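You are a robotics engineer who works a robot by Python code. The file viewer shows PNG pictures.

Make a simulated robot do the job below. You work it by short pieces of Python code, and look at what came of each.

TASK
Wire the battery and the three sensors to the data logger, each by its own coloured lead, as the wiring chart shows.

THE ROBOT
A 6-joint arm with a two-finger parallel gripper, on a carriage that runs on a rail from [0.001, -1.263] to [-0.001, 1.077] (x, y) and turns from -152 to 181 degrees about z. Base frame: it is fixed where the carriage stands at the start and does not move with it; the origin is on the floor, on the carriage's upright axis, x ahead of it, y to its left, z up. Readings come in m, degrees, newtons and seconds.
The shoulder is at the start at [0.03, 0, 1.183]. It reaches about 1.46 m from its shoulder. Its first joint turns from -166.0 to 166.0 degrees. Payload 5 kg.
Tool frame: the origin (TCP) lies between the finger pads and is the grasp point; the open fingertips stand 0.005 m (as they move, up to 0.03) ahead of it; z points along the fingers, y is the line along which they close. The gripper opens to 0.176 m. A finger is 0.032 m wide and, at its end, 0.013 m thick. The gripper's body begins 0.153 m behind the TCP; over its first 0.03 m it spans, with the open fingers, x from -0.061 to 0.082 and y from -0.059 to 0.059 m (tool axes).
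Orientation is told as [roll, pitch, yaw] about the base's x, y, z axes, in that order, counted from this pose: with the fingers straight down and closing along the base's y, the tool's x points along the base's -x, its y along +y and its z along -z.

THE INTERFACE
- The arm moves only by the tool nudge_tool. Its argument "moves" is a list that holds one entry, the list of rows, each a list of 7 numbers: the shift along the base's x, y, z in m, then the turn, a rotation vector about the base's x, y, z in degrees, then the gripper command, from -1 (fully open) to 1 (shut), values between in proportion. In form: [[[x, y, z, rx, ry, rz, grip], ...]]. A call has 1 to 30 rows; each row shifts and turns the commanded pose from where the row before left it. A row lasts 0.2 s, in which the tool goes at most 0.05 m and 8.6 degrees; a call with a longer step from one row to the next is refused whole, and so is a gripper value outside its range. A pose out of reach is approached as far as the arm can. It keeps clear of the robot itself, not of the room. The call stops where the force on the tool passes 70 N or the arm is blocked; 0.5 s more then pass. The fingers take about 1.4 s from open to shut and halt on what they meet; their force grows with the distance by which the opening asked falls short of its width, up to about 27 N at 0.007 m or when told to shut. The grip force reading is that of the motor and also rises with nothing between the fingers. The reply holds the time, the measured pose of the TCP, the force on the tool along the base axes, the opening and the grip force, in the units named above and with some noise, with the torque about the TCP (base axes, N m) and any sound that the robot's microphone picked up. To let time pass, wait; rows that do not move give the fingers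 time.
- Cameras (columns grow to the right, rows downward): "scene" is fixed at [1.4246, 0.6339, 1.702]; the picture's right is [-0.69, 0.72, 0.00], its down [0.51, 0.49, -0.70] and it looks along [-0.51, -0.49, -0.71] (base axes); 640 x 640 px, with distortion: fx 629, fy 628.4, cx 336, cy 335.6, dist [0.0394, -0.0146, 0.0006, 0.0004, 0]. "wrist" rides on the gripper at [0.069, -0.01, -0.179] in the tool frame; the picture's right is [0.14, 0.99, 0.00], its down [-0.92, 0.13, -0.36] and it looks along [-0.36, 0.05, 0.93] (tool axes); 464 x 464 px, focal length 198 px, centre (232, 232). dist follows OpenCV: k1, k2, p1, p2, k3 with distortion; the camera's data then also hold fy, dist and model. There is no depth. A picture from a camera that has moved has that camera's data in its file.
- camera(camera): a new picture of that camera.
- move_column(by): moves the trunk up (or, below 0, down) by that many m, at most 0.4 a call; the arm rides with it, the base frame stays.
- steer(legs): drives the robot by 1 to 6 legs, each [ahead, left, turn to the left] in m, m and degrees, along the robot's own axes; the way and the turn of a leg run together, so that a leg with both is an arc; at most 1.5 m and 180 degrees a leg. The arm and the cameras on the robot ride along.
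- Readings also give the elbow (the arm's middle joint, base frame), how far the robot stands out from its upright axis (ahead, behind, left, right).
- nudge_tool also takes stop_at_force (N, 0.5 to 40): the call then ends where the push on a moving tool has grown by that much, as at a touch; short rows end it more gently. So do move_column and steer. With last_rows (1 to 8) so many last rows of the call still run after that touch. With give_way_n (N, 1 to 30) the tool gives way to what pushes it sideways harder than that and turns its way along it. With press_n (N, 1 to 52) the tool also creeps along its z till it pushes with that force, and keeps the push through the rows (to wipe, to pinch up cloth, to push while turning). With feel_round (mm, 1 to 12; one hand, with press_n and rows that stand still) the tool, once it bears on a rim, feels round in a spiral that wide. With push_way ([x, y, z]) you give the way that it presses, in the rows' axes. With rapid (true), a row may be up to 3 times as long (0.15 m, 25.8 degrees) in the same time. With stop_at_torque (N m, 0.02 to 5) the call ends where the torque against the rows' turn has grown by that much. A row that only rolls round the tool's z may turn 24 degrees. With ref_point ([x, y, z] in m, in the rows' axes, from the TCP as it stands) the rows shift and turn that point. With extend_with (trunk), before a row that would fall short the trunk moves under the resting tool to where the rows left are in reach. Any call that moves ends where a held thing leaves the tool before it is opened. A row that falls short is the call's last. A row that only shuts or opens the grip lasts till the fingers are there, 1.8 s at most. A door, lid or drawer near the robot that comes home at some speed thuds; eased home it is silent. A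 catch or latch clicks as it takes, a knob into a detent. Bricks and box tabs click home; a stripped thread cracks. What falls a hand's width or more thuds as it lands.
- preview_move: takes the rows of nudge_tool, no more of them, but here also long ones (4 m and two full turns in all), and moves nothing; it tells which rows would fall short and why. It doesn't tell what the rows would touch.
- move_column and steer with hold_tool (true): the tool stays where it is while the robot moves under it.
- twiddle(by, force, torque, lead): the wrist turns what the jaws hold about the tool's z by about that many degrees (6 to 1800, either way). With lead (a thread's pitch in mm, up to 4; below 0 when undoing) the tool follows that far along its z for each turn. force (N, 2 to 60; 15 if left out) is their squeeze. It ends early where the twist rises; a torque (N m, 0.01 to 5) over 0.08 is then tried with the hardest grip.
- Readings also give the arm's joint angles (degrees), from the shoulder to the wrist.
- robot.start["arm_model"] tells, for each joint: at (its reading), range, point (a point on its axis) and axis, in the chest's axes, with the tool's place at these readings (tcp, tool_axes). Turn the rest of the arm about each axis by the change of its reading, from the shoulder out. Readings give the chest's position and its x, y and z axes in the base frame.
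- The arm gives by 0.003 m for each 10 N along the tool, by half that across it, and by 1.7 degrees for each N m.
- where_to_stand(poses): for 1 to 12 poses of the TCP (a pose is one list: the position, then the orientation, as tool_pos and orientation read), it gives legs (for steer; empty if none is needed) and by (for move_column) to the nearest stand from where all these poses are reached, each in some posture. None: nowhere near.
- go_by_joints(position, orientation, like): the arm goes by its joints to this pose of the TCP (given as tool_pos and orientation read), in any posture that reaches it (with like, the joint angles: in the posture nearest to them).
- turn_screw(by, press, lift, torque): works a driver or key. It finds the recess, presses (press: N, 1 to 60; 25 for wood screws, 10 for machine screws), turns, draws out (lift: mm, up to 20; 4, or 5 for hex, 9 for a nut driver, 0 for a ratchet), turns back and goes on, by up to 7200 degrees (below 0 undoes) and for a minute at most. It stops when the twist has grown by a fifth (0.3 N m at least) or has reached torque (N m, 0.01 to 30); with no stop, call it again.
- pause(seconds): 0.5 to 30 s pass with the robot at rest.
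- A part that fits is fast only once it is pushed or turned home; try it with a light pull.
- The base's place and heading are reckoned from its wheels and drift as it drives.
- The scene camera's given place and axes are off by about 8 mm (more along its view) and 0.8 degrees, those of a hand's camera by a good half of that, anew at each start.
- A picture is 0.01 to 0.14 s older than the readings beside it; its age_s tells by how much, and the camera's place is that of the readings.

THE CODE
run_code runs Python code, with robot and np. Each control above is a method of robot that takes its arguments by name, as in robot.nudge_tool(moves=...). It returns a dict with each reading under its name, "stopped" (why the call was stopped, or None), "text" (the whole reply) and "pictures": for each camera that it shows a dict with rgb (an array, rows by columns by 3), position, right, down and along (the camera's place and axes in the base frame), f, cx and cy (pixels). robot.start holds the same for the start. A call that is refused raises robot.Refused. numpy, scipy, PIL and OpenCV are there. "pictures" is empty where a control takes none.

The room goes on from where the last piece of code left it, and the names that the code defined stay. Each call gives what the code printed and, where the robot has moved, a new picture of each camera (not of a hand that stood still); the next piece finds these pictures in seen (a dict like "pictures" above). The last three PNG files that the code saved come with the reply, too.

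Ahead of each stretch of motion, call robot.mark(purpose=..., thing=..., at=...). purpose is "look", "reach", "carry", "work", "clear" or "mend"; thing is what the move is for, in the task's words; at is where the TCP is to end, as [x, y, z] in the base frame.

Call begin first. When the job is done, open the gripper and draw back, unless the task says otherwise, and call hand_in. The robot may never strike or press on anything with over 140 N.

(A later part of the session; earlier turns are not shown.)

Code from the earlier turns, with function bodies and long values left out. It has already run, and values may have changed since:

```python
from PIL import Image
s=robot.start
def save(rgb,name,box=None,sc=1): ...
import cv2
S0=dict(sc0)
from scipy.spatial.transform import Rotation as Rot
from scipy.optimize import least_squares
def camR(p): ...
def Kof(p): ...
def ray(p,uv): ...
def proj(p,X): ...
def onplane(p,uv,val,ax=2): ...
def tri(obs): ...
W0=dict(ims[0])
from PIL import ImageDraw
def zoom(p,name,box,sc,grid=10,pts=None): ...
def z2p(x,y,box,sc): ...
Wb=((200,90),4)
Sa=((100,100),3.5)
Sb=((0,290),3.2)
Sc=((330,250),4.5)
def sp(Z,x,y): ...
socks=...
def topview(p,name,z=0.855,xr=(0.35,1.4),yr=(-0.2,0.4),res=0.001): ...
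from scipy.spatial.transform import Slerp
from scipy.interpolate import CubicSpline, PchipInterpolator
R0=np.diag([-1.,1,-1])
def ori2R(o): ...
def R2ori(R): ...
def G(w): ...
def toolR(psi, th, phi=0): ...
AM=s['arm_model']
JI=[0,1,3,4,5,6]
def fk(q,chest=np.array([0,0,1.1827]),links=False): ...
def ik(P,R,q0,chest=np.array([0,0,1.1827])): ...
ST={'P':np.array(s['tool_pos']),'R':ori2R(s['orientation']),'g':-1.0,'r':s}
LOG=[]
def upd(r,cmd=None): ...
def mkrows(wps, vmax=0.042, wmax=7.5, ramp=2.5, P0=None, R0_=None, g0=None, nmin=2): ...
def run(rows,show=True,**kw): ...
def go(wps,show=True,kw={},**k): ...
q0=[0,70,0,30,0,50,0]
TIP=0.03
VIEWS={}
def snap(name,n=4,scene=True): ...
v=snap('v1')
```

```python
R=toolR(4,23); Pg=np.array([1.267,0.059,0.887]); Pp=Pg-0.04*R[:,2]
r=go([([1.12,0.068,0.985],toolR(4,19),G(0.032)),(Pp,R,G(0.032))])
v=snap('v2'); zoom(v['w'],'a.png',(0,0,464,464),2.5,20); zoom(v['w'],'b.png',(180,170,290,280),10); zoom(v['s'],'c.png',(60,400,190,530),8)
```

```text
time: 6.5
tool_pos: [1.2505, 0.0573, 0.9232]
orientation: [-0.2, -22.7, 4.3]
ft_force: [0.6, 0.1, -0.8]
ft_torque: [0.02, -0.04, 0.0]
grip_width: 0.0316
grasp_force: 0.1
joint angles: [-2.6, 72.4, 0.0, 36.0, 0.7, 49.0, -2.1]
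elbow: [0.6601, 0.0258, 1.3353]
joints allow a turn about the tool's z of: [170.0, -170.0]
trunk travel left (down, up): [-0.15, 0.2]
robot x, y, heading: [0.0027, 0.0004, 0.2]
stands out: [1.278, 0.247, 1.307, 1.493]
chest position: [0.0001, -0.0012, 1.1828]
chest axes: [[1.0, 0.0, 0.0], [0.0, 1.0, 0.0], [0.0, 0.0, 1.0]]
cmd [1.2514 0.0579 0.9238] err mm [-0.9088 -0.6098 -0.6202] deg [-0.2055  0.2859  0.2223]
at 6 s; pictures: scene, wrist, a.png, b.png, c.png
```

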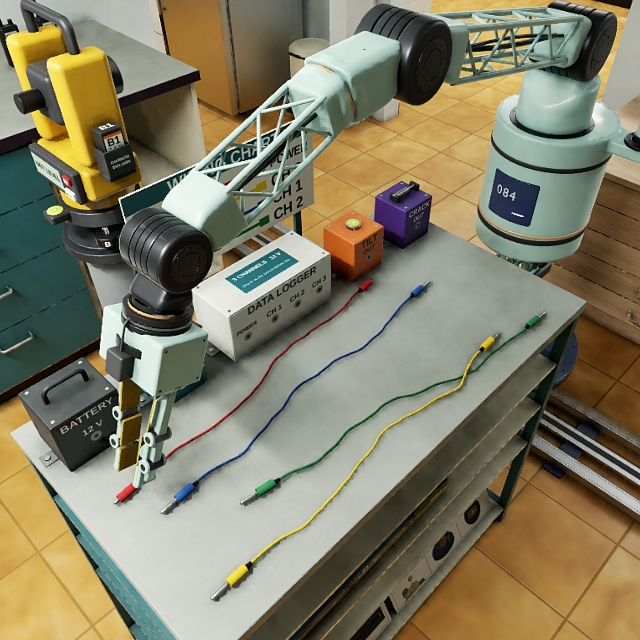

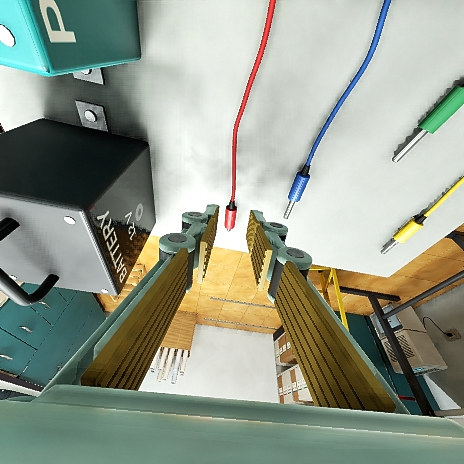

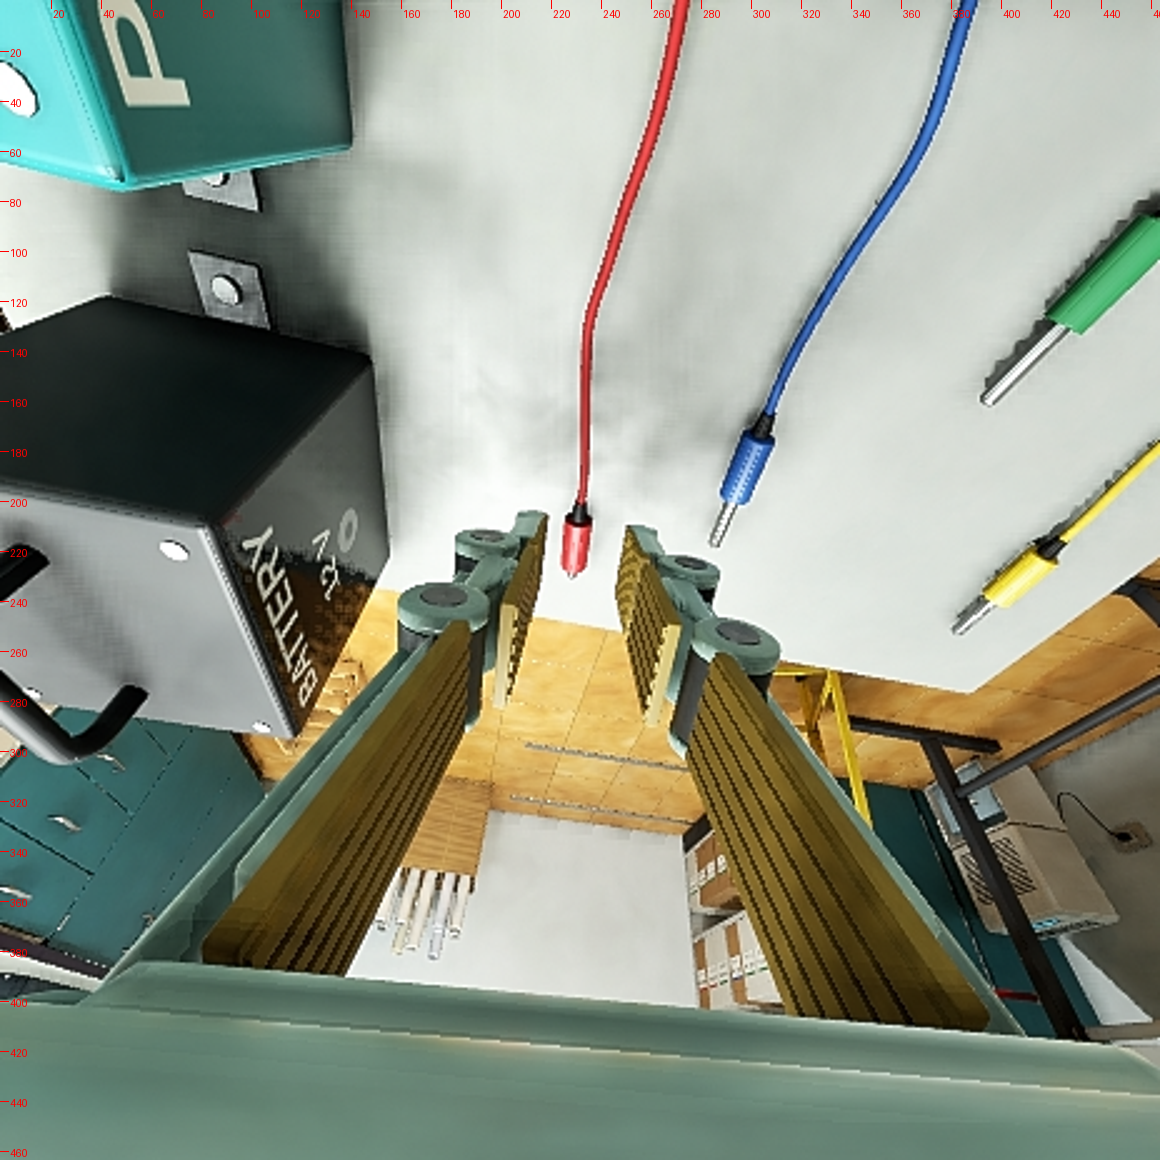

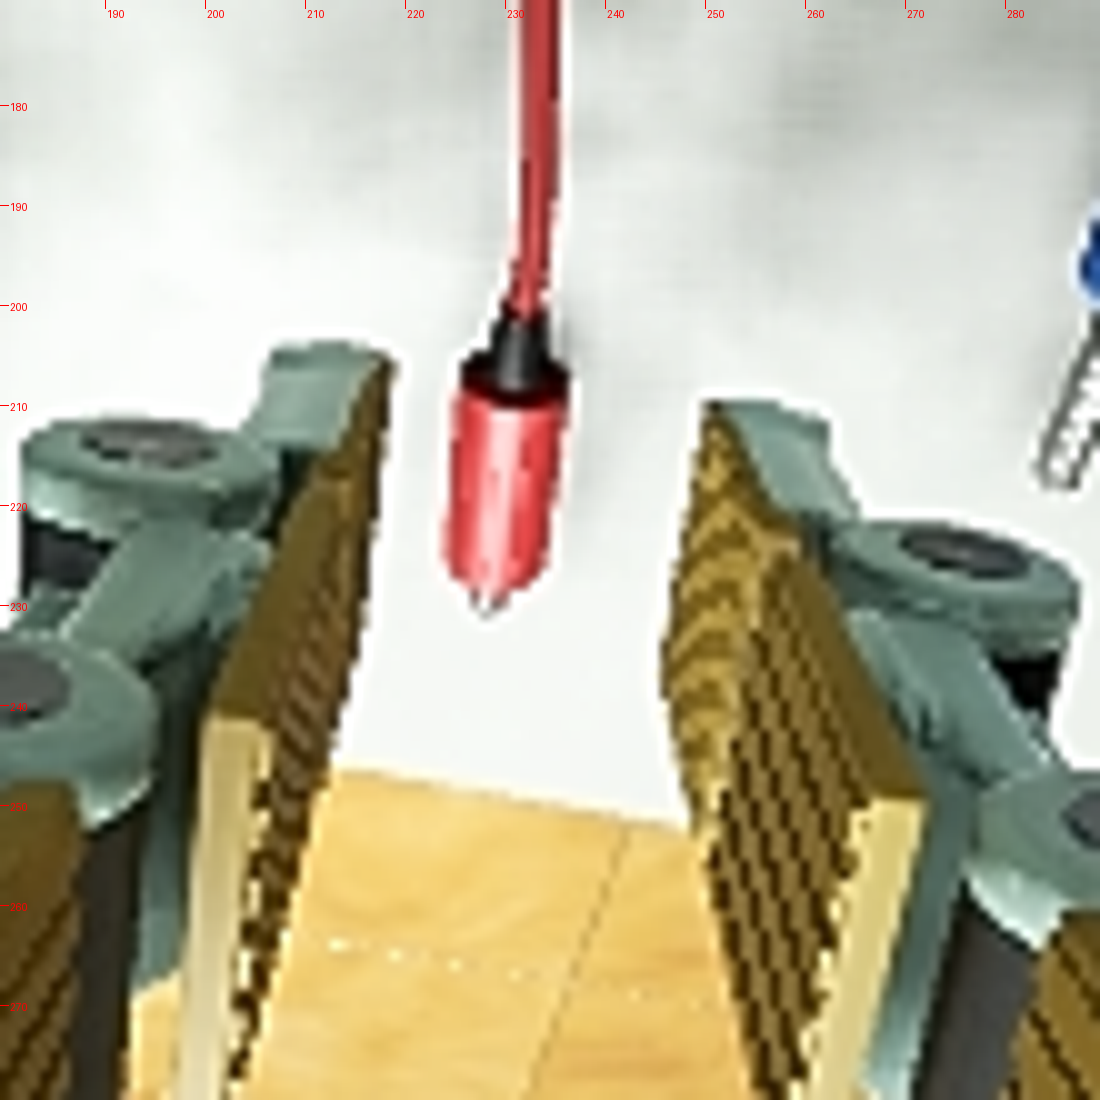

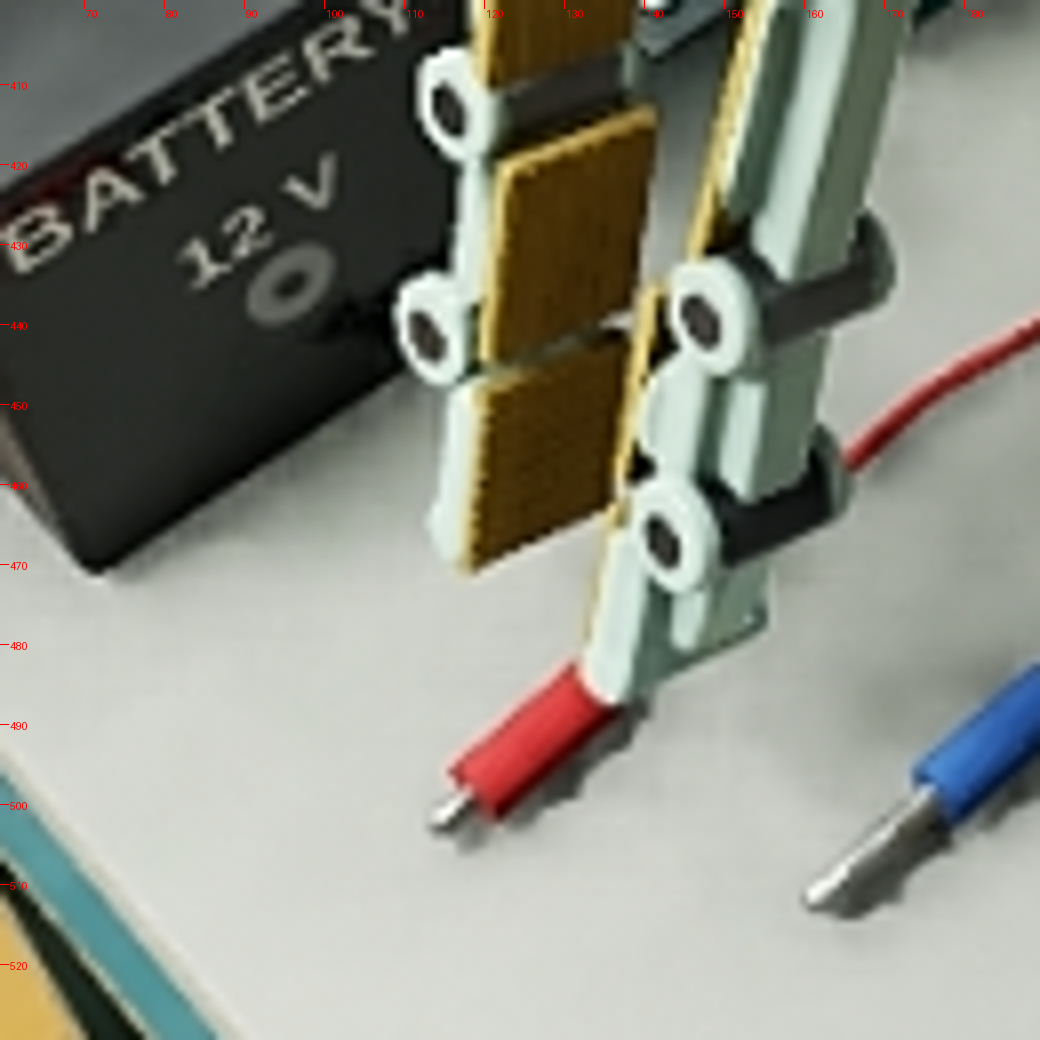

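```python
def montage(items,name,half=10,sc=8,cols=7):
    n=len(items);rows=(n+cols-1)//cols;W=(2*half+1)*sc
    M=Image.new('RGB',(cols*(W+4),rows*(W+4)));d=ImageDraw.Draw(M)
    for i,(lab,rgb,uv) in enumerate(items):
        A=np.float32([[1/sc,0,uv[0]-(W-1)/2/sc],[0,1/sc,uv[1]-(W-1)/2/sc]])
        c=cv2.warpAffine(rgb,A,(W,W),flags=cv2.INTER_CUBIC|cv2.WARP_INVERSE_MAP)
        x0=(i%cols)*(W+4);y0=(i//cols)*(W+4);M.paste(Image.fromarray(c),(x0,y0))
        cx=x0+(W-1)/2;cy=y0+(W-1)/2
        for a,b in ((3,9),(-9,-3)):
            d.line([cx+a,cy,cx+b,cy],fill=(255,0,255));d.line([cx,cy+a,cx,cy+b],fill=(255,0,255))
        d.text((x0+2,y0+2),lab,fill=(255,0,0))
    M.save(name)
def blob(rgb,uv,r,sign=0,it=3):
    uv=np.array(uv,float);k=6;n=int(np.ceil(r*1.35*k))
    g=(np.arange(-n,n+1))/k;X,Y=np.meshgrid(g,g);rr=np.hypot(X,Y)
    for _ in range(it):
        c=cv2.remap(rgb.astype(np.float32),(X+uv[0]).astype(np.float32),(Y+uv[1]).astype(np.float32),cv2.INTER_LINEAR,borderMode=cv2.BORDER_REPLICATE)
        bg=np.median(c[(rr>r)&(rr<1.3*r)],0)
        dv=np.linalg.norm(c-bg,axis=2) if sign==0 else sign*(c-bg).mean(2)
        m=dv[rr<r].max(); w=np.clip((dv-0.25*m)/(0.25*m),0,1)*(rr<r)
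        uv=uv+np.array([(w*X).sum(),(w*Y).sum()])/w.sum()
    return uv
OBS={}  # (view,cam,name)->(uv,sigma)
def add(view,cam,name,uv,r=None,sig=0.4,sign=0):
    if r: uv=blob(VIEWS[view][cam]['rgb'],uv,r,sign)
    OBS[(view,cam,name)]=(np.array(uv,float),sig)
for k,uv in socks.items(): add('v0','s',k,uv,6.5 if k=='BATT' else (5 if k!='CRACK' else 4.2),0.3)
for k,q in {'tilt1':(969,440),'tilt2':(890,490),'tilt3':(804,440),'tilt4':(884,393),'crack1':(1140,333),'crack2':(1071,377),'crack3':(984,334),'crack4':(1056,292),'log1':(782,535),'log2':(452,738),'log3':(342,656),'log4':(671,468),'pie1':(311,852),'pie2':(191,926),'pie3':(107,854)}.items(): add('v0','s',k,sp(Sa,*q),2.8,0.3)
for k,q in {'bat1':(342,316),'bat2':(168,422),'bat3':(85,330),'bat4':(257,232)}.items(): add('v0','s',k,sp(Sb,*q),3.4,0.3)
for k,q in {'tilt1':(370,514),'tilt2':(340,625),'tilt3':(223,610),'tilt4':(244,496),'crack1':(455,187),'crack2':(417,337),'crack3':(281,317),'crack4':(313,163)}.items(): add('v0','w',k,sp(Wb,*q),3,0.3)
F=((0,0),2.5)
add('v1','w','log1',sp(F,266,172),6,0.4);add('v1','w','log3',sp(F,161,643),3.5,0.4);add('v1','w','log2',sp(F,321,663),None,0.8)
for k,q in {'CH3':(377,263),'CH2':(380,386),'CH1':(382,486),'POWER':(383,574)}.items(): add('v1','w',k,sp(F,*q),None,0.5)
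for k,q in {'lab1':(85,289),'lab2':(247,323),'lab3':(284,592),'lab4':(166,574)}.items(): add('v1','w',k,sp(F,*q),None,0.5)
La=((210,235),10)
for k,q in {'lab1':(678,126),'lab2':(892,263),'lab3':(361,586),'lab4':(147,433)}.items(): add('v0','s',k,sp(La,*q),None,0.4)
add('v2','w','bat1',sp(F,174,550),8,0.4);add('v2','w','bat2',sp(F,262,727),5,0.4);add('v2','w','BATT',sp(F,348,529),None,0.5)
add('v2','w','tabFR',sp(F,972,692),None,0.6);add('v1','w','tabFR',sp(F,711,873),None,0.6);add('v0','w','tabFR',sp(Wb,530,1219),None,0.6)
add('v0','w','tabNR',sp(Wb,1050,209),None,0.6);add('v0','s','tabNR',sp(Sc,1156,233),None,0.6)
# pin tips
for n,q in {'redF':(366,684),'blueF':(514,714),'greenF':(769,684),'yellowF':(674,990)}.items(): add('v0','s',n+'tip',sp(Sb,*q),None,0.6)
for n,q in {'blueF':(715,544),'greenF':(987,401),'yellowF':(957,631)}.items(): add('v2','w',n+'tip',sp(F,*q),None,0.6)
for n,q in {'blueF':(548,815),'greenF':(633,772),'yellowF':(677,847)}.items(): add('v1','w',n+'tip',sp(F,*q),None,0.6)
# finger landmarks
Z=((60,400),8)
add('v2','s','T_kA_mx_L',sp(Z,426,341),3.5,0.3,-1);add('v2','s','T_kB_mx_L',sp(Z,451,110),3.5,0.3,-1)
add('v2','s','T_kA_mx_R',sp(Z,660,547),3.5,0.3,-1);add('v2','s','T_kB_mx_R',sp(Z,699,319),3.5,0.3,-1)
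add('v2','s','T_tip_mx_L',sp(Z,474,574),None,0.5)
Z=((180,170),10)
add('v2','w','T_kA_px_L',sp(Z,151,443));add('v2','w','T_kA_px_R',sp(Z,966,553))
add('v2','w','T_kB_px_L',sp(F,442,596));add('v2','w','T_kB_px_R',sp(F,738,634))
add('v2','w','T_tip_px_L',sp(Z,394,362),None,0.6);add('v2','w','T_tip_px_R',sp(Z,702,403),None,0.6)
add('v2','w','T_tip_mx_R',sp(Z,660,670),None,0.9)
def showobs(f,name,**k): montage([('%s %s %s'%kk,VIEWS[kk[0]][kk[1]]['rgb'],o[0]) for kk,o in OBS.items() if f(kk)],name,**k)
showobs(lambda k:k[1]=='s','a.png');showobs(lambda k:k[1]=='w','b.png')
zoom(VIEWS['v1']['s'],'c.png',(290,220,390,320),10)
```

```text
at 6 s; pictures: a.png, b.png, c.png
```

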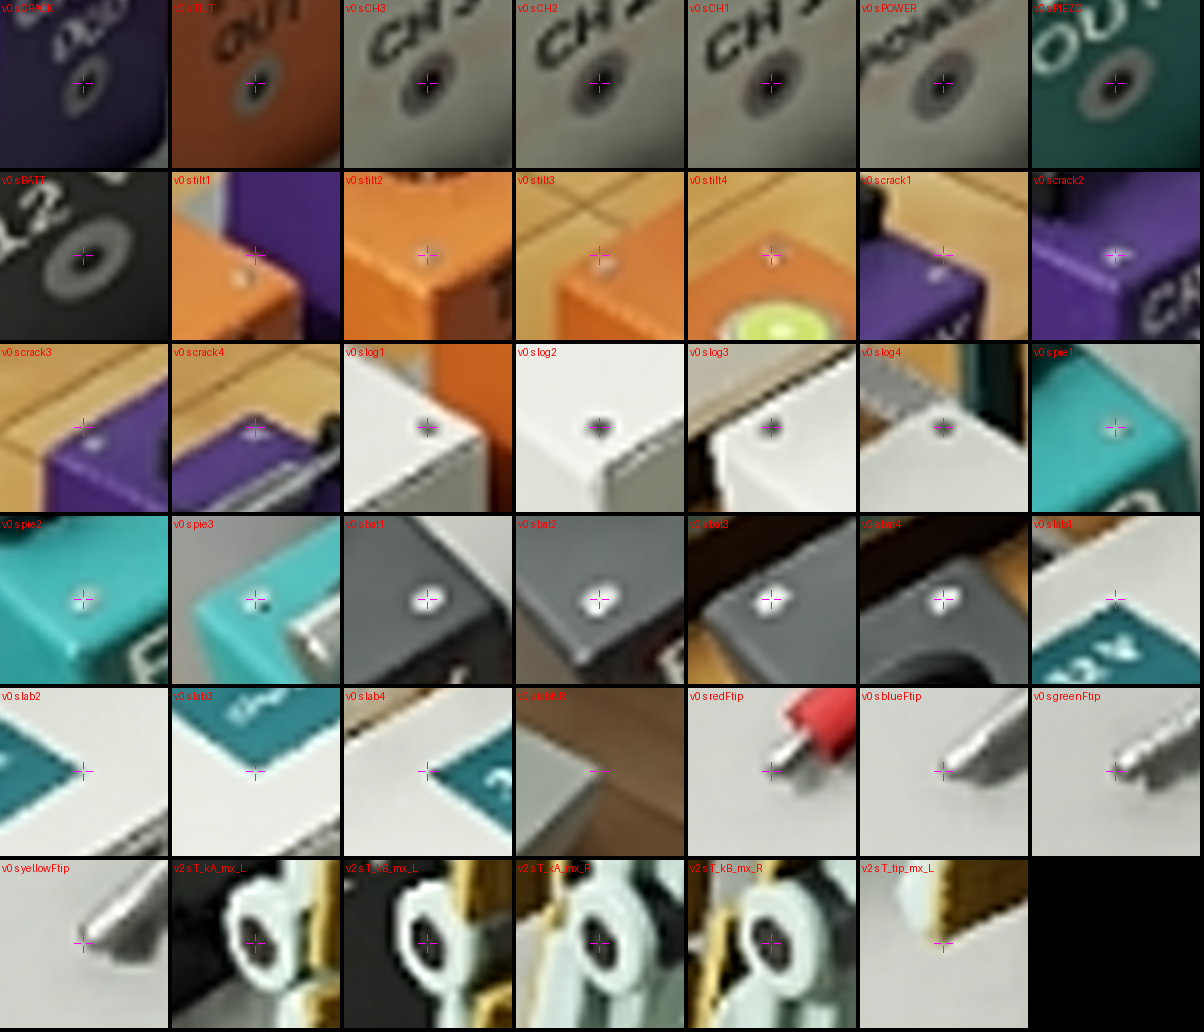

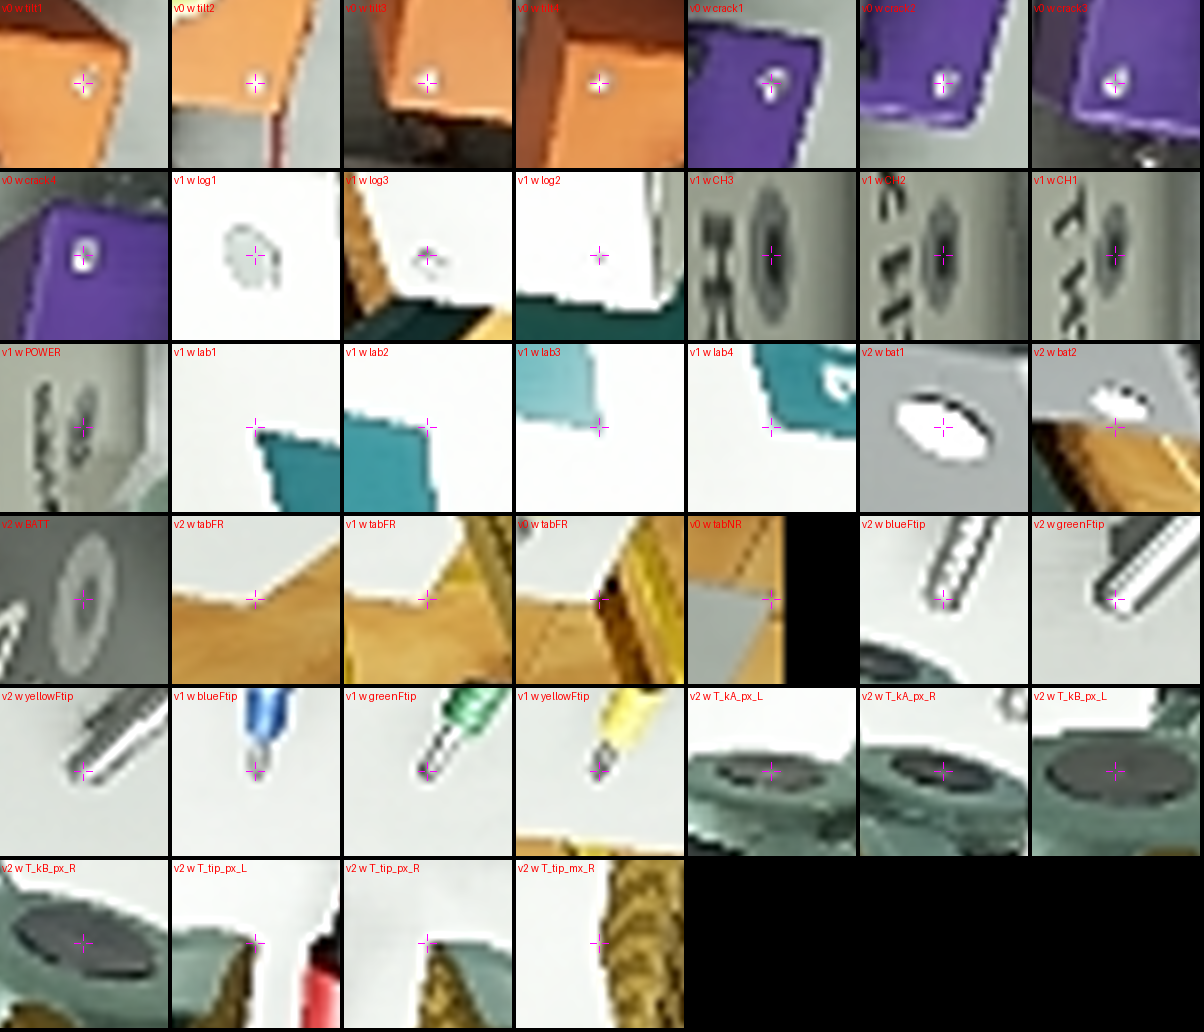

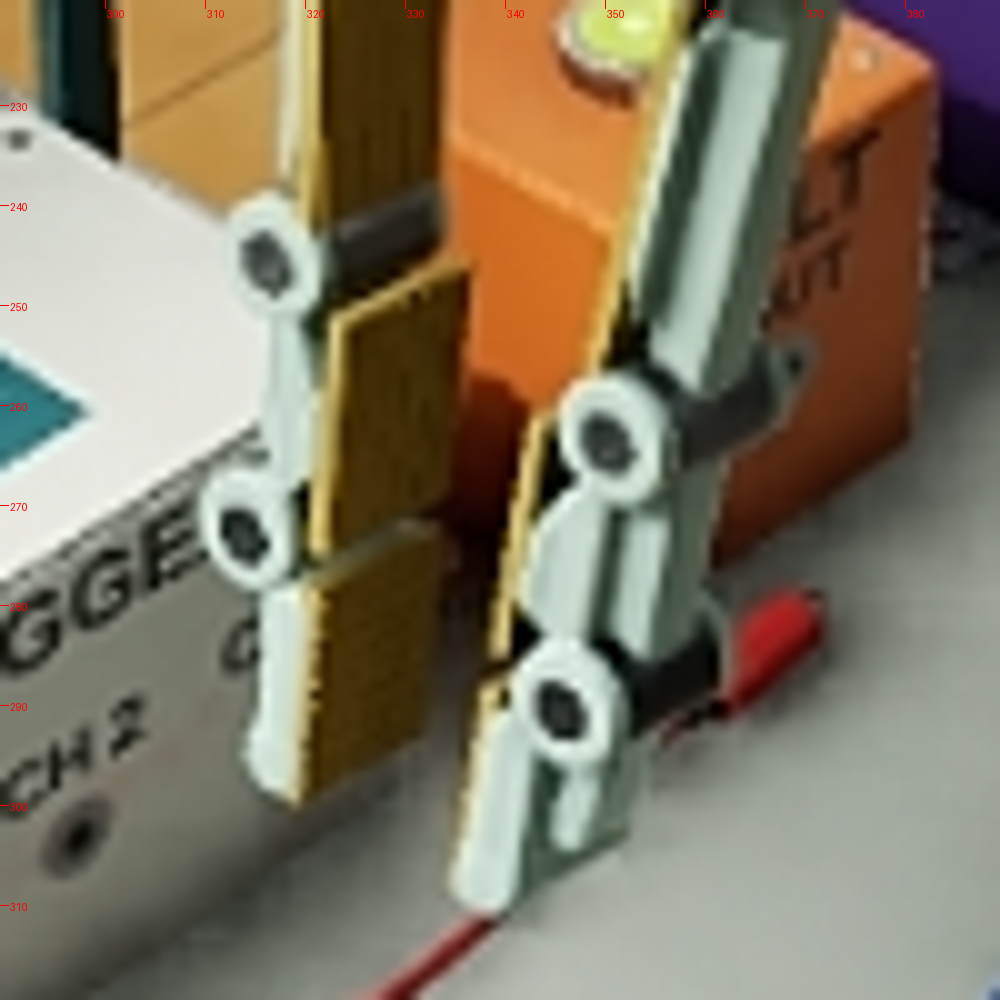

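```python
for k,q in {'tilt1':(969,440),'tilt3':(804,440),'crack1':(1140,333),'crack3':(984,334),'crack4':(1056,292)}.items(): add('v0','s',k,sp(Sa,*q),None,0.4)
def nudge(key,dx,dy,sc=8): OBS[key]=(OBS[key][0]+np.array([dx,dy])/sc,OBS[key][1])
nudge(('v1','w','log1'),-2,2);nudge(('v1','w','log3'),1,5);nudge(('v1','w','CH1'),-3,-2);nudge(('v1','w','CH2'),-2,0);nudge(('v2','w','bat2'),3,-24);nudge(('v2','w','BATT'),1,3);nudge(('v2','w','T_kB_px_L'),5,3);nudge(('v2','w','T_kB_px_R'),2,-2)
Z=((290,220),10)
for n,q in {'T_kA_mx_L':(243,533),'T_kB_mx_L':(265,257),'T_kA_mx_R':(561,709),'T_kB_mx_R':(606,443)}.items(): add('v1','s',n,sp(Z,*q),3.4,0.3,-1)
add('v1','s','T_tip_mx_L',sp(Z,301,806),None,0.6);add('v1','s','T_tip_px_L',sp(Z,427,742),None,0.8)
Z=((280,0),8)
for n,q in {'T_kA_mx_L':(151,398),'T_kB_mx_L':(139,172),'T_kA_mx_R':(815,657),'T_kB_mx_R':(833,421)}.items(): add('v0','s',n,sp(Z,*q),2.8,0.3,-1)
add('v0','s','T_tip_mx_L',sp(Z,214,602),None,0.6);add('v0','s','T_tip_px_L',sp(Z,304,566),None,0.6)
Z=((0,160),2.6)
add('v0','w','T_kA_px_L',sp(Z,219,132));add('v0','w','T_kA_px_R',sp(Z,984,231))
add('v0','w','T_tip_px_L',sp(Z,360,107),None,0.6);add('v0','w','T_tip_mx_L',sp(Z,363,190),None,0.6);add('v0','w','T_tip_px_R',sp(Z,853,174),None,0.6);add('v0','w','T_tip_mx_R',sp(Z,827,248),None,0.6)
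# nominal mount from the picture data
def nom_mount():
    Ts=[(v['R'].T@(v['w']['position']-v['P']),v['R'].T@camR(v['w'])) for v in VIEWS.values()]
    return np.mean([t[0] for t in Ts],0),Rot.from_matrix([t[1] for t in Ts]).mean().as_matrix()
MT,MR=nom_mount(); print(MT,MR)
def toolpose_nom(v):
    R=camR(v['w'])@MR.T; return v['w']['position']-R@MT,R
PAR={}
def mkcam(p,pos,R):
    q=dict(p);q['position']=pos;q['right'],q['down'],q['along']=R.T;return q
def rv(v): return cv2.Rodrigues(np.array(v,float))[0]
def toolpose(name,Q=None):
    Q=Q or PAR; P,R=toolpose_nom(VIEWS[name]); d=Q.get('pose_'+name,np.zeros(6)); b=Q.get('base%d'%VIEWS[name].get('stand',0),np.zeros(4))
    P=P+d[:3]; R=rv(d[3:])@R
    Rb=rv([0,0,b[3]]); c=np.array([0.85,0,0.9]); return c+Rb@(P-c)+b[:3],Rb@R
def wcam(name,Q=None):
    Q=Q or PAR; P,R=toolpose(name,Q); return mkcam(VIEWS[name]['w'],P+R@(MT+Q['wc'][:3]),R@rv(Q['wc'][3:])@MR)
def scam(name='v0',Q=None):
    Q=Q or PAR; return mkcam(VIEWS[name]['s'],S0['position']+Q['sc'][:3],rv(Q['sc'][3:])@camR(S0))
def fastproj(X,pos,R,p):
    Y=(X-pos)@R;x=Y[:,0]/Y[:,2];y=Y[:,1]/Y[:,2]
    if 'dist' in p:
        k1,k2,p1,p2,k3=p['dist'];r2=x*x+y*y;f=1+k1*r2+k2*r2*r2
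        x,y=x*f+2*p1*x*y+p2*(r2+2*x*x),y*f+p1*(r2+2*y*y)+2*p2*x*y
    return np.c_[p['f']*x+p['cx'],p.get('fy',p['f'])*y+p['cy']]
def ztip(w,Q=None):
    Q=Q or PAR; z0,c=Q['zt']; L=0.1
    f=lambda w: np.sqrt(L*L-(w/2-c)**2)
    return z0+f(w)-f(0.0316)
def fingerpt(n,w,Q):
    _,kind,sx,sy=n.split('_');sx=1 if sx=='px' else -1;sy=1 if sy=='R' else -1;f=Q['fing'];zt=ztip(w,Q)
    if kind=='tip': return np.array([sx*f[0],sy*(w/2+f[6]),zt])
    if kind=='kA': return np.array([sx*f[1],sy*(w/2+f[2]),zt-f[3]])
    return np.array([sx*f[1],sy*(w/2+f[4]),zt-f[5]])
SOCK=['CRACK','TILT','CH3','CH2','CH1','POWER','PIEZO','BATT']
EXTRA=[]
def solve(show=True):
    Q={'wc':np.zeros(6),'sc':np.zeros(6),'fing':np.array([.016,.019,.014,.042,.014,.085,0]),'zt':np.array([0.03,0.02]),'bench':np.array([-0.034,0.891,0.0,0.852])}
    used=sorted({k[0] for k in OBS})
    for n in used:
        Q['pose_'+n]=np.zeros(6)
        if VIEWS[n].get('stand',0): Q['base%d'%VIEWS[n]['stand']]=np.zeros(4)
    for n in sorted({k[2] for k in OBS if not k[2].startswith('T_')}):
        ob=[(VIEWS[k[0]][k[1]],o[0]) for k,o in OBS.items() if k[2]==n]
        Q['X'+n]=tri(ob)[0] if len(ob)>1 else (onplane(*ob[0],-0.034,1) if n in SOCK else onplane(*ob[0],0.95 if n[-1].isdigit() else 0.86))
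    for k in Q:
        if k in PAR and len(PAR[k])==len(Q[k]): Q[k]=PAR[k].copy()
    keys=list(Q);sz=np.cumsum([0]+[len(Q[k]) for k in keys])
    groups={}
    for k in OBS: groups.setdefault(k[:2],[]).append(k)
    NOM={n:toolpose_nom(VIEWS[n]) for n in used}; Rs0=camR(S0); cc=np.array([0.85,0,0.9])
    def res(x,det=False):
        q={k:x[sz[i]:sz[i+1]] for i,k in enumerate(keys)};out=[];D={}
        Rs=rv(q['sc'][3:])@Rs0;Ps=S0['position']+q['sc'][:3];Rm=rv(q['wc'][3:])@MR;Pm=MT+q['wc'][:3]
        for (vn,c),ks in groups.items():
            P,R=NOM[vn];d=q['pose_'+vn];P=P+d[:3];R=rv(d[3:])@R;st=VIEWS[vn].get('stand',0)
            if st: b=q['base%d'%st];Rb=rv([0,0,b[3]]);P=cc+Rb@(P-cc)+b[:3];R=Rb@R
            X=np.array([P+R@fingerpt(k[2],VIEWS[vn]['gw'],q) if k[2].startswith('T_') else q['X'+k[2]] for k in ks])
            uv=fastproj(X,Ps,Rs,S0) if c=='s' else fastproj(X,P+R@Pm,R@Rm,W0)
            e=uv-np.array([OBS[k][0] for k in ks]);out.append((e/np.array([[OBS[k][1]] for k in ks])).ravel())
            if det: D.update(zip(ks,e))
        if det: return D
        out+=[q['wc'][:3]/0.004,q['wc'][3:]/0.007,q['sc'][:3]/0.008,q['sc'][3:]/0.012]
        for n in used: out+=[q['pose_'+n][:3]/0.0004,q['pose_'+n][3:]/0.0012]
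        for k in keys:
            if k.startswith('base'): out.append(q[k]/np.array([0.003,0.01,0.0007,0.005]))
        ys,zs,yaw,zt=q['bench'];Rz=rv([0,0,-yaw]);B=lambda n:Rz@(q['X'+n]-[0.85,0,0]);e=[]
        for n in SOCK: e+=[(B(n)[1]-ys)/0.0004,(B(n)[2]-zs)/0.0003]
        for b,sk in (('tilt','TILT'),('crack','CRACK'),('pie','PIEZO'),('bat','BATT'),('log',None),('lab',None)):
            p=[B(b+str(i)) if 'X'+b+str(i) in q else None for i in (1,2,3,4)]
            if b=='lab': p=[p[1],p[2],p[3],p[0]];e.append((p[0][2]-B('log1')[2])/0.001)
            for i in (1,2,3):
                if p[i] is not None: e.append((p[i][2]-p[0][2])/0.0002)
            e+=[(p[0][1]-p[1][1])/0.0002,(p[1][0]-p[2][0])/0.0002]
            if p[3] is not None: e+=[(p[2][1]-p[3][1])/0.0002,(p[0][0]-p[3][0])/0.0002]
            if sk: e.append(((p[0][0]+p[1][0])/2-B(sk)[0])/0.0005)
            if b!='lab' and b!='log': e.append((p[0][1]-B('log1')[1])/0.0007)
        for k in keys:
            if k.startswith('Xtab'): e.append((q[k][2]-zt)/0.0005)
            if k.startswith('X') and k.endswith('tip'): e.append((q[k][2]-zt-0.007)/0.001)
        e+=[(ztip(0.1761,q)-0.005)/0.002,(q['zt'][0]-0.03)/0.002,(q['fing'][0]-0.016)/0.001,q['fing'][6]/0.001,yaw/0.02]
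        for f in EXTRA: e+=list(f(q))
        out.append(np.array(e));return np.concatenate(out)
    x0=np.concatenate([Q[k] for k in keys]);r=least_squares(res,x0,loss='soft_l1',f_scale=2,x_scale=1e-3,max_nfev=40)
    PAR.clear();PAR.update({k:r.x[sz[i]:sz[i+1]] for i,k in enumerate(keys)})
    sd=np.sqrt(np.diag(np.linalg.pinv(r.jac.T@r.jac)));SD={k:sd[sz[i]:sz[i+1]] for i,k in enumerate(keys)}
    D=res(r.x,True)
    if show:
        print('rms px',np.sqrt(np.mean([d@d/2 for d in D.values()])),'big',{k:d.round(1).tolist() for k,d in D.items() if np.linalg.norm(d)>1.1})
        for k in keys:
            if not (k.startswith('X') or k.startswith('pose')) or k[1:] in SOCK: print(k,(PAR[k]*1000).round(1),'+-',(SD[k]*1000).round(1))
    return SD
SD=solve()
for k in PAR:
    if k.startswith('X') and k[1:] not in SOCK or k.startswith('pose'): print(k,(PAR[k]*1000).round(1))
```

```text
[ 0.0687 -0.0108 -0.1783] [[ 0.1396 -0.9226 -0.3595]
 [ 0.9902  0.1303  0.0501]
 [ 0.0006 -0.363   0.9318]]
rms px 0.21983431506779005 big {('v1', 'w', 'log2'): [-0.1, 1.1]}
wc [-1.7  0.7  6.1 -1.7 -8.5  1.2] +- [0.4 0.3 1.4 1.5 1.7 1.2]
sc [ 3.4  2.8  2.1 -5.5  9.3  6.7] +- [1.6 1.8 2.  1.8 1.4 1.2]
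fing [15.4 16.7 18.4 44.1 19.7 94.4  0.4] +- [0.2 0.3 0.2 0.6 0.2 0.6 0.3]
zt [28.6 22.1] +- [1.4 0.5]
bench [-37.2 904.8   0.5 859.4] +- [0.5 1.5 1.1 1.6]
XBATT [1265.4  -37.1  904.9] +- [0.8 0.6 1.5]
XCH1 [895.7 -37.1 904.8] +- [0.7 0.6 1.6]
XCH2 [837.6 -37.1 904.8] +- [0.7 0.6 1.6]
XCH3 [779.7 -37.2 904.8] +- [0.7 0.6 1.6]
XCRACK [476.2 -37.5 904.8] +- [0.8 0.8 1.6]
XPIEZO [1105.4  -37.   904.8] +- [0.7 0.6 1.6]
XPOWER [960.2 -37.1 904.8] +- [0.7 0.6 1.6]
XTILT [636.3 -37.4 904.9] +- [0.7 0.7 1.6]
pose_v0 [ 0.2  0.   0.1  1.2  0.  -0. ]
pose_v1 [-0.3  0.3  0.2  0.1 -0.2  0.7]
pose_v2 [ 0.  -0.3 -0.3 -0.4  0.1 -0.1]
Xbat1 [1221.5  -47.9  970.4]
Xbat2 [1309.3  -47.9  970.4]
Xbat3 [1309.3 -125.8  970.4]
Xbat4 [1221.5 -125.8  970.4]
XblueFtip [1265.1  123.2  866.6]
Xcrack1 [442.1 -48.9 959.5]
Xcrack2 [510.1 -48.9 959.5]
Xcrack3 [ 510.2 -116.9  959.5]
Xcrack4 [ 442.1 -116.9  959.5]
XgreenFtip [1174.3  194.8  866.6]
Xlab1 [ 806.  -122.1  974.7]
Xlab2 [805.9 -62.6 974.7]
Xlab3 [934.7 -62.6 974.7]
Xlab4 [ 934.8 -122.   974.8]
Xlog1 [756.4 -48.4 974.4]
Xlog2 [983.8 -48.3 974.4]
Xlog3 [ 983.8 -136.6  974.5]
Xlog4 [ 756.5 -136.7  974.4]
Xpie1 [1071.5  -48.3  960. ]
Xpie2 [1139.5  -48.3  959.9]
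Xpie3 [1139.5 -116.   960. ]
XredFtip [1303.9   60.4  866.4]
XtabFR [1347.7  337.5  859.4]
XtabNR [393.7 335.7 859.3]
Xtilt1 [602.6 -48.9 959.6]
Xtilt2 [670.1 -48.9 959.6]
Xtilt3 [ 670.1 -117.   959.7]
Xtilt4 [ 602.6 -117.   959.6]
XyellowFtip [1291.4  276.1  866.7]
at 6 s; pictures: none, as the robot has not moved
```

```python
from scipy.optimize import minimize
PL={'r':0.0075,'L':0.032,'pin':{'red':0.0095},'pr':{'red':0.00275}}
def pinlen(c): return PL['pin'].get(c,0.030)
def pinrad(c): return PL['pr'].get(c,0.00318)
def circ(C,a,r,n=24):
    a=a/np.linalg.norm(a);u=np.cross(a,[0.1,0.2,1.]);u/=np.linalg.norm(u);w=np.cross(a,u);t=np.linspace(0,2*np.pi,n,endpoint=False)
    return C+r*(np.outer(np.cos(t),u)+np.outer(np.sin(t),w))
def pj(p,X): return fastproj(np.atleast_2d(X),p['position'],np.array([p['right'],p['down'],p['along']]).T,p)
def hull(p,X):
    uv=pj(p,X).astype(np.float32);return cv2.convexHull(uv)[:,0]
def plugshapes(p,S,a,col,r=None,L=None):
    r=r or PL['r'];L=L or PL['L']
    return [hull(p,np.r_[circ(S,a,r),circ(S-L*a,a,r)]),hull(p,np.r_[circ(S,a,pinrad(col)),circ(S+pinlen(col)*a,a,pinrad(col))]),pj(p,circ(S-L*a,a,r)),pj(p,circ(S,a,r))]
def overlay(p,polys,c,half=30,sc=10,pts=None):
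    box=(int(c[0])-half,int(c[1])-half,int(c[0])+half,int(c[1])+half)
    im=Image.fromarray(p['rgb']).crop(box).resize((int(2*half*sc),)*2,Image.BICUBIC);d=ImageDraw.Draw(im)
    T=lambda q:((q[0]-box[0]+.5)*sc,(q[1]-box[1]+.5)*sc)
    for i,pl in enumerate(polys):
        q=[T(x) for x in pl];d.line(q+[q[0]],fill=[(0,255,255),(255,0,255),(0,255,0),(255,160,0)][i%4])
    for x in (pts if pts is not None else []):
        x,y=T(x);d.line([x-5,y,x+5,y],fill=(255,0,0));d.line([x,y-5,x,y+5],fill=(255,0,0))
    d.text((2,2),'box %d,%d sc %g'%(box[0],box[1],sc),fill=(255,0,0))
    return im
def side(ims,name):
    M=Image.new('RGB',(sum(i.width+4 for i in ims),max(i.height for i in ims)));x=0
    for i in ims: M.paste(i,(x,0));x+=i.width+4
    M.save(name)
def colmask(rgb,col):
    f=rgb.astype(np.float32);R,Gc,B=f[...,0],f[...,1],f[...,2];m=f.max(2)+25
    v={'red':(R-np.maximum(Gc,B))/m/0.45,'blue':(B-R)/m/0.45,'green':(Gc-R)/m/0.35,'yellow':(np.minimum(R,Gc)-B)/m/0.5}[col]
    return np.clip(v,0,1)
def bodycost(p,S,a,col,r=None,L=None,cache={}):
    # fill of the body outline against a rim just outside it (the rear end counts dark or coloured as body)
    r=r or PL['r'];L=L or PL['L'];key=(id(p['rgb']),col)
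    if key not in cache:
        f=p['rgb'].astype(np.float32);cache[key]=(colmask(p['rgb'],col),f.mean(2),p['rgb'])
    M,Y,_=cache[key];h=hull(p,np.r_[circ(S,a,r,48),circ(S-L*a,a,r,48)]).astype(float)
    hh=np.r_[h,h[:1]];sl=np.r_[0,np.cumsum(np.linalg.norm(np.diff(hh,axis=0),axis=1))];t=np.linspace(0,sl[-1],160,endpoint=False)
    q=np.c_[np.interp(t,sl,hh[:,0]),np.interp(t,sl,hh[:,1])];tg=np.roll(q,-1,0)-np.roll(q,1,0);n=np.c_[tg[:,1],-tg[:,0]];n/=np.linalg.norm(n,axis=1)[:,None]+1e-9
    n*=np.sign(((q-q.mean(0))*n).sum(1))[:,None]
    from scipy.ndimage import map_coordinates as mc
    g=0
    for d in (0.5,1.0,1.6):
        g+=mc(M,(q-d*n).T[::-1],order=1)-mc(M,(q+d*n).T[::-1],order=1)
    return -g.mean()/3
def axis(psi,pitch=0): return np.array([np.cos(np.radians(psi))*np.cos(np.radians(pitch)),np.sin(np.radians(psi))*np.cos(np.radians(pitch)),np.sin(np.radians(pitch))])
def fitlying(cams,col,S,psi,free=False):
    zt=PAR['bench'][3]
    def un(x):
        r=x[3]/1000 if free else PL['r'];L=x[4]/1000 if free else PL['L']
        return np.array([x[0]/1000,x[1]/1000,zt+r]),axis(x[2]),r,L
    def c(x):
        S_,a,r,L=un(x);return sum(bodycost(p,S_,a,col,r,L) for p in cams)
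    best=None
    for dx,dy in ((0,0),(3,0),(-3,0),(0,3),(0,-3)):
        x0=np.array([S[0]*1000+dx,S[1]*1000+dy,psi]+([7.5,32] if free else []))
        o=minimize(c,x0,method='Nelder-Mead',options={'initial_simplex':np.vstack([x0,x0+np.diag([2,2,4,.6,1.5][:len(x0)])]),'xatol':0.02,'fatol':1e-5})
        if best is None or o.fun<best.fun: best=o
    print(col,best.x.round(2),round(best.fun/len(cams),3)); return un(best.x)
for col,S,psi in (('red',(1.294,0.0596),4),('blue',(1.235,0.122),2),('green',(1.145,0.2),-9),('yellow',(1.261,0.276),-1)):
    fitlying([scam('v0')],col,S,psi,True); fitlying([wcam('v2')],col,S,psi,True)
    Sx,a,r_,L_=fitlying([scam('v0'),wcam('v2')],col,S,psi,True)
    if col in('red','blue','green'):
        side([overlay(p,plugshapes(p,Sx,a,col,r_,L_),pj(p,Sx)[0],h,600/2/h) for p,h in ((scam('v0'),30),(wcam('v2'),40))],{'red':'a.png','blue':'b.png','green':'c.png'}[col])
```

```text
red [1294.91   59.38    6.47    7.11   31.  ] -0.736
red [1295.84   59.09    6.29    6.83   26.9 ] -0.735
red [1295.23   59.09    6.35    6.95   26.74] -0.684
blue [1235.36  121.24    4.2     7.01   30.48] -0.725
blue [1236.73  121.53    4.07    6.88   28.47] -0.743
blue [1236.03  121.36    4.01    7.01   28.25] -0.694
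green [1145.21  198.88   -8.62    7.02   30.75] -0.662
green [1146.46  199.76   -8.62    6.82   30.62] -0.565
green [1146.05  199.29   -9.03    6.99   30.3 ] -0.573
yellow [1261.95  276.08    0.64    7.33   30.57] -0.571
yellow [1263.75  276.93    0.73    7.03   28.78] -0.576
yellow [1262.39  276.32    0.7     7.26   28.51] -0.534
at 6 s; pictures: a.png, b.png, c.png
```

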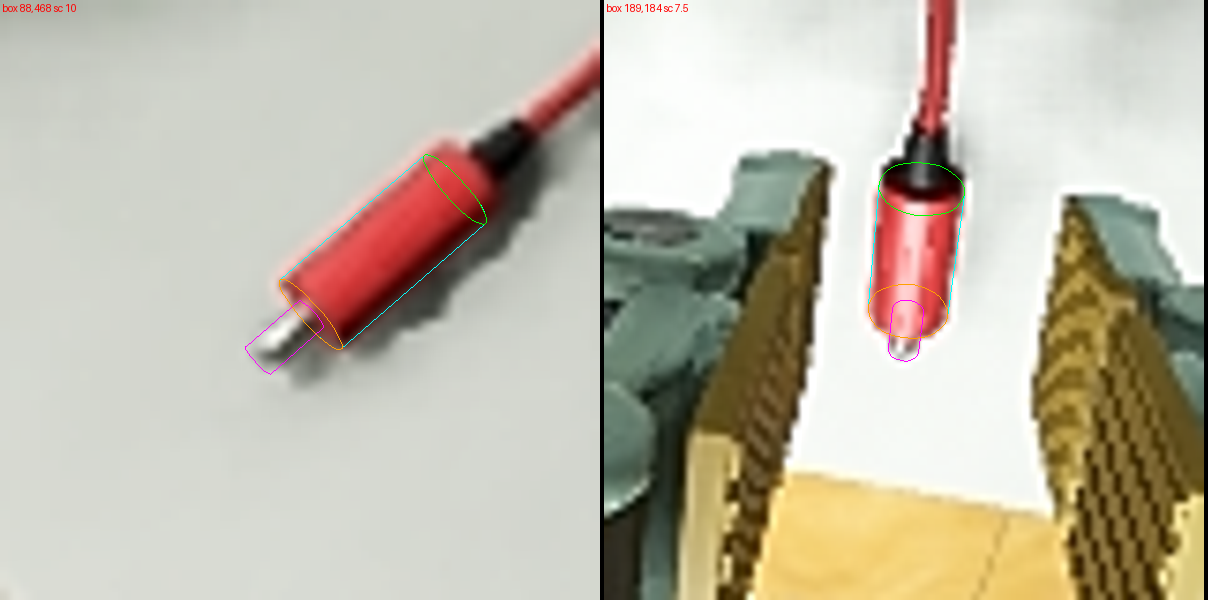

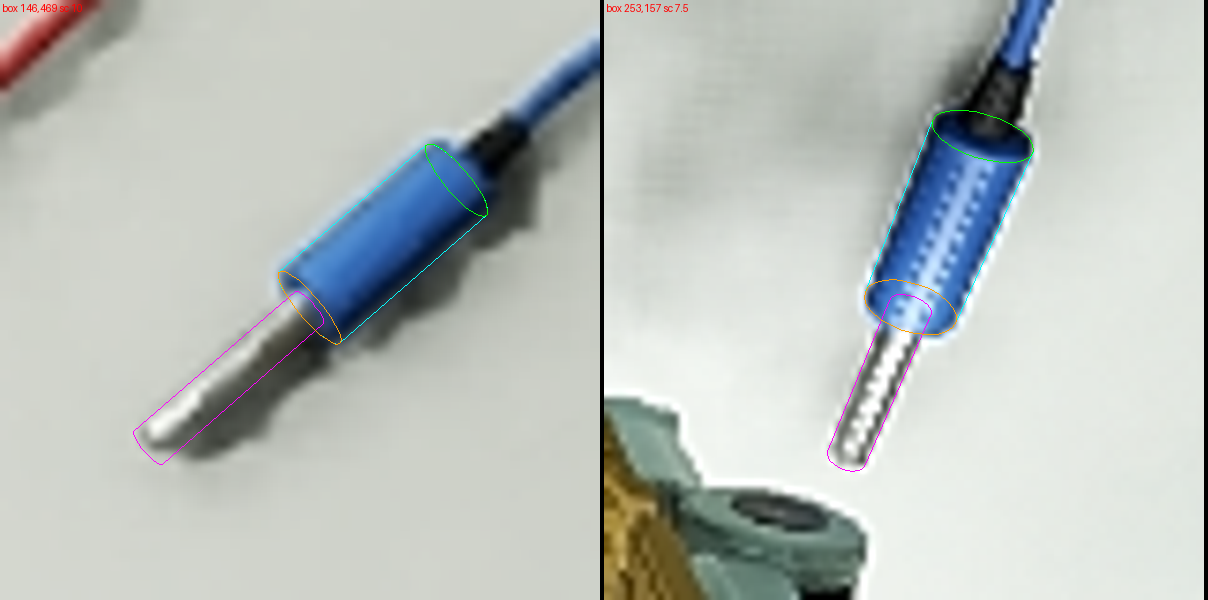

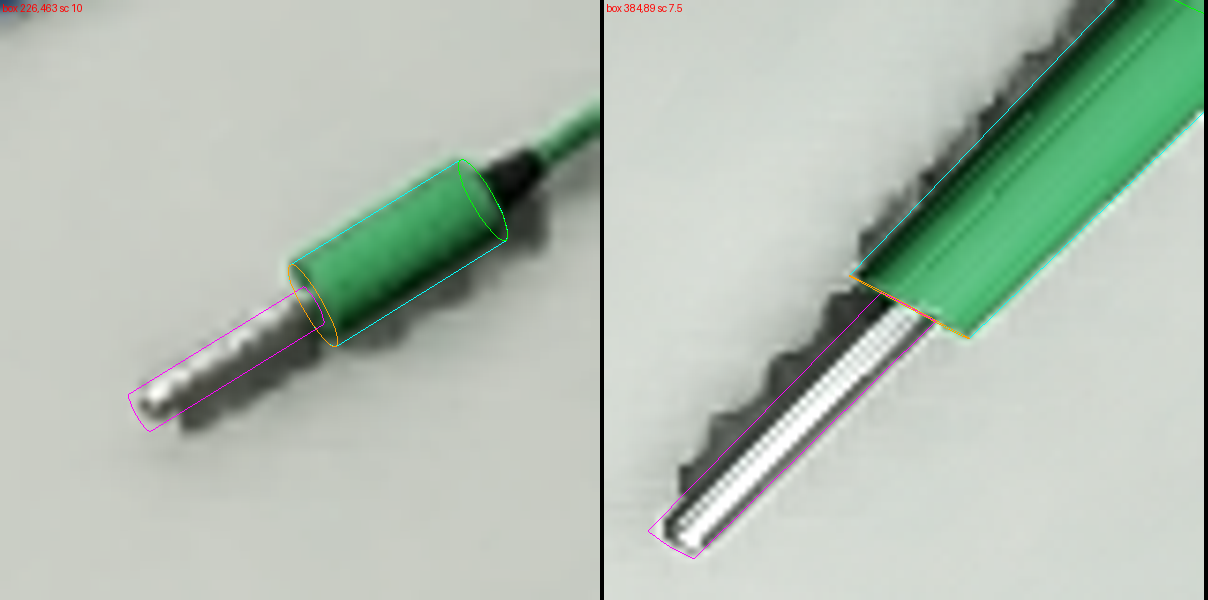

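```python
PL['r']=0.007;PL['L']=0.030
def grasp_pose(S,psi,th,phi=0,m=0.0015,h=0.0005,w=0.028):
    R=toolR(psi,th,phi);a=axis(psi);t=np.radians(th)
    R00=toolR(psi,th,0)
    tipc=np.array(S)-a*(m+0.016*np.cos(t));tipc[2]=PAR['bench'][3]+h+0.016*np.sin(t)
    off=R00.T@(tipc-S)
    return S+R@off-ztip(w)*R[:,2],R
S=np.array([1.2952,0.0592,0.8664]);psi=6.4
Pg,Rg=grasp_pose(S,psi,22.5,h=0);print(Pg,ik(Pg,Rg,q0))
robot.mark(purpose='reach',thing='red lead, plug for the battery',at=Pg.tolist())
r=go([(Pg+[-0.003,0,0.015],Rg,G(0.028)),(Pg+[0,0,0.004],Rg,G(0.028))],vmax=0.015)
rows=[[0,0,-0.0008,0,0,0,G(0.028)]]*10
r=run(rows,stop_at_force=2.5)
v=snap('v3');zoom(v['w'],'b.png',(180,170,290,280),10); zoom(v['s'],'c.png',(60,400,190,530),8)
```

```text
[1.2682 0.0562 0.8919] (array([-2.2, 78.3,  0. , 25.8,  2. , 53.5, -5.1]), 0.0)
time: 7.8
tool_pos: [1.2673, 0.0562, 0.8954]
orientation: [-0.4, -22.6, 6.8]
ft_force: [0.4, -1.0, -0.7]
ft_torque: [-0.01, 0.01, 0.01]
grip_width: 0.028
grasp_force: 0.0
joint angles: [-2.2, 77.7, 0.0, 26.7, 1.8, 53.0, -5.2]
elbow: [0.6726, 0.0262, 1.2769]
joints allow a turn about the tool's z of: [170.0, -160.0]
trunk travel left (down, up): [-0.15, 0.2]
robot x, y, heading: [0.0027, 0.0004, 0.2]
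stands out: [1.297, 0.247, 1.307, 1.493]
chest position: [0.0002, -0.0012, 1.1827]
chest axes: [[1.0, 0.0, -0.0001], [0.0, 1.0, 0.0], [0.0001, 0.0, 1.0]]
cmd [1.2682 0.0562 0.8959] err mm [-0.8912  0.0295 -0.4771] deg [-0.3555 -0.1418  0.2466]
time: 9.5
tool_pos: [1.2671, 0.0571, 0.8924]
orientation: [-0.3, -22.7, 6.8]
ft_force: [-0.4, -0.7, -0.3]
ft_torque: [0.0, -0.01, -0.02]
grip_width: 0.028
grasp_force: 0.0
joint angles: [-2.2, 77.8, 0.0, 27.0, 1.9, 52.6, -5.2]
elbow: [0.6726, 0.0262, 1.2769]
joints allow a turn about the tool's z of: [170.0, -160.0]
trunk travel left (down, up): [-0.15, 0.2]
robot x, y, heading: [0.0027, 0.0004, 0.2]
stands out: [1.297, 0.247, 1.307, 1.493]
chest position: [0.0001, -0.0012, 1.1827]
chest axes: [[1.0, 0.0, 0.0], [0.0, 1.0, 0.0], [0.0, 0.0, 1.0]]
stopped in row 6: the force on the tool changed by as much as was asked; the commanded pose now lies on the row's line, as far along as the tool got
cmd [1.2682 0.0562 0.8879] err mm [-1.0912  0.9295  4.5229] deg [-0.2521 -0.2305  0.2847]
at 10 s; pictures: scene, wrist, b.png, c.png
```

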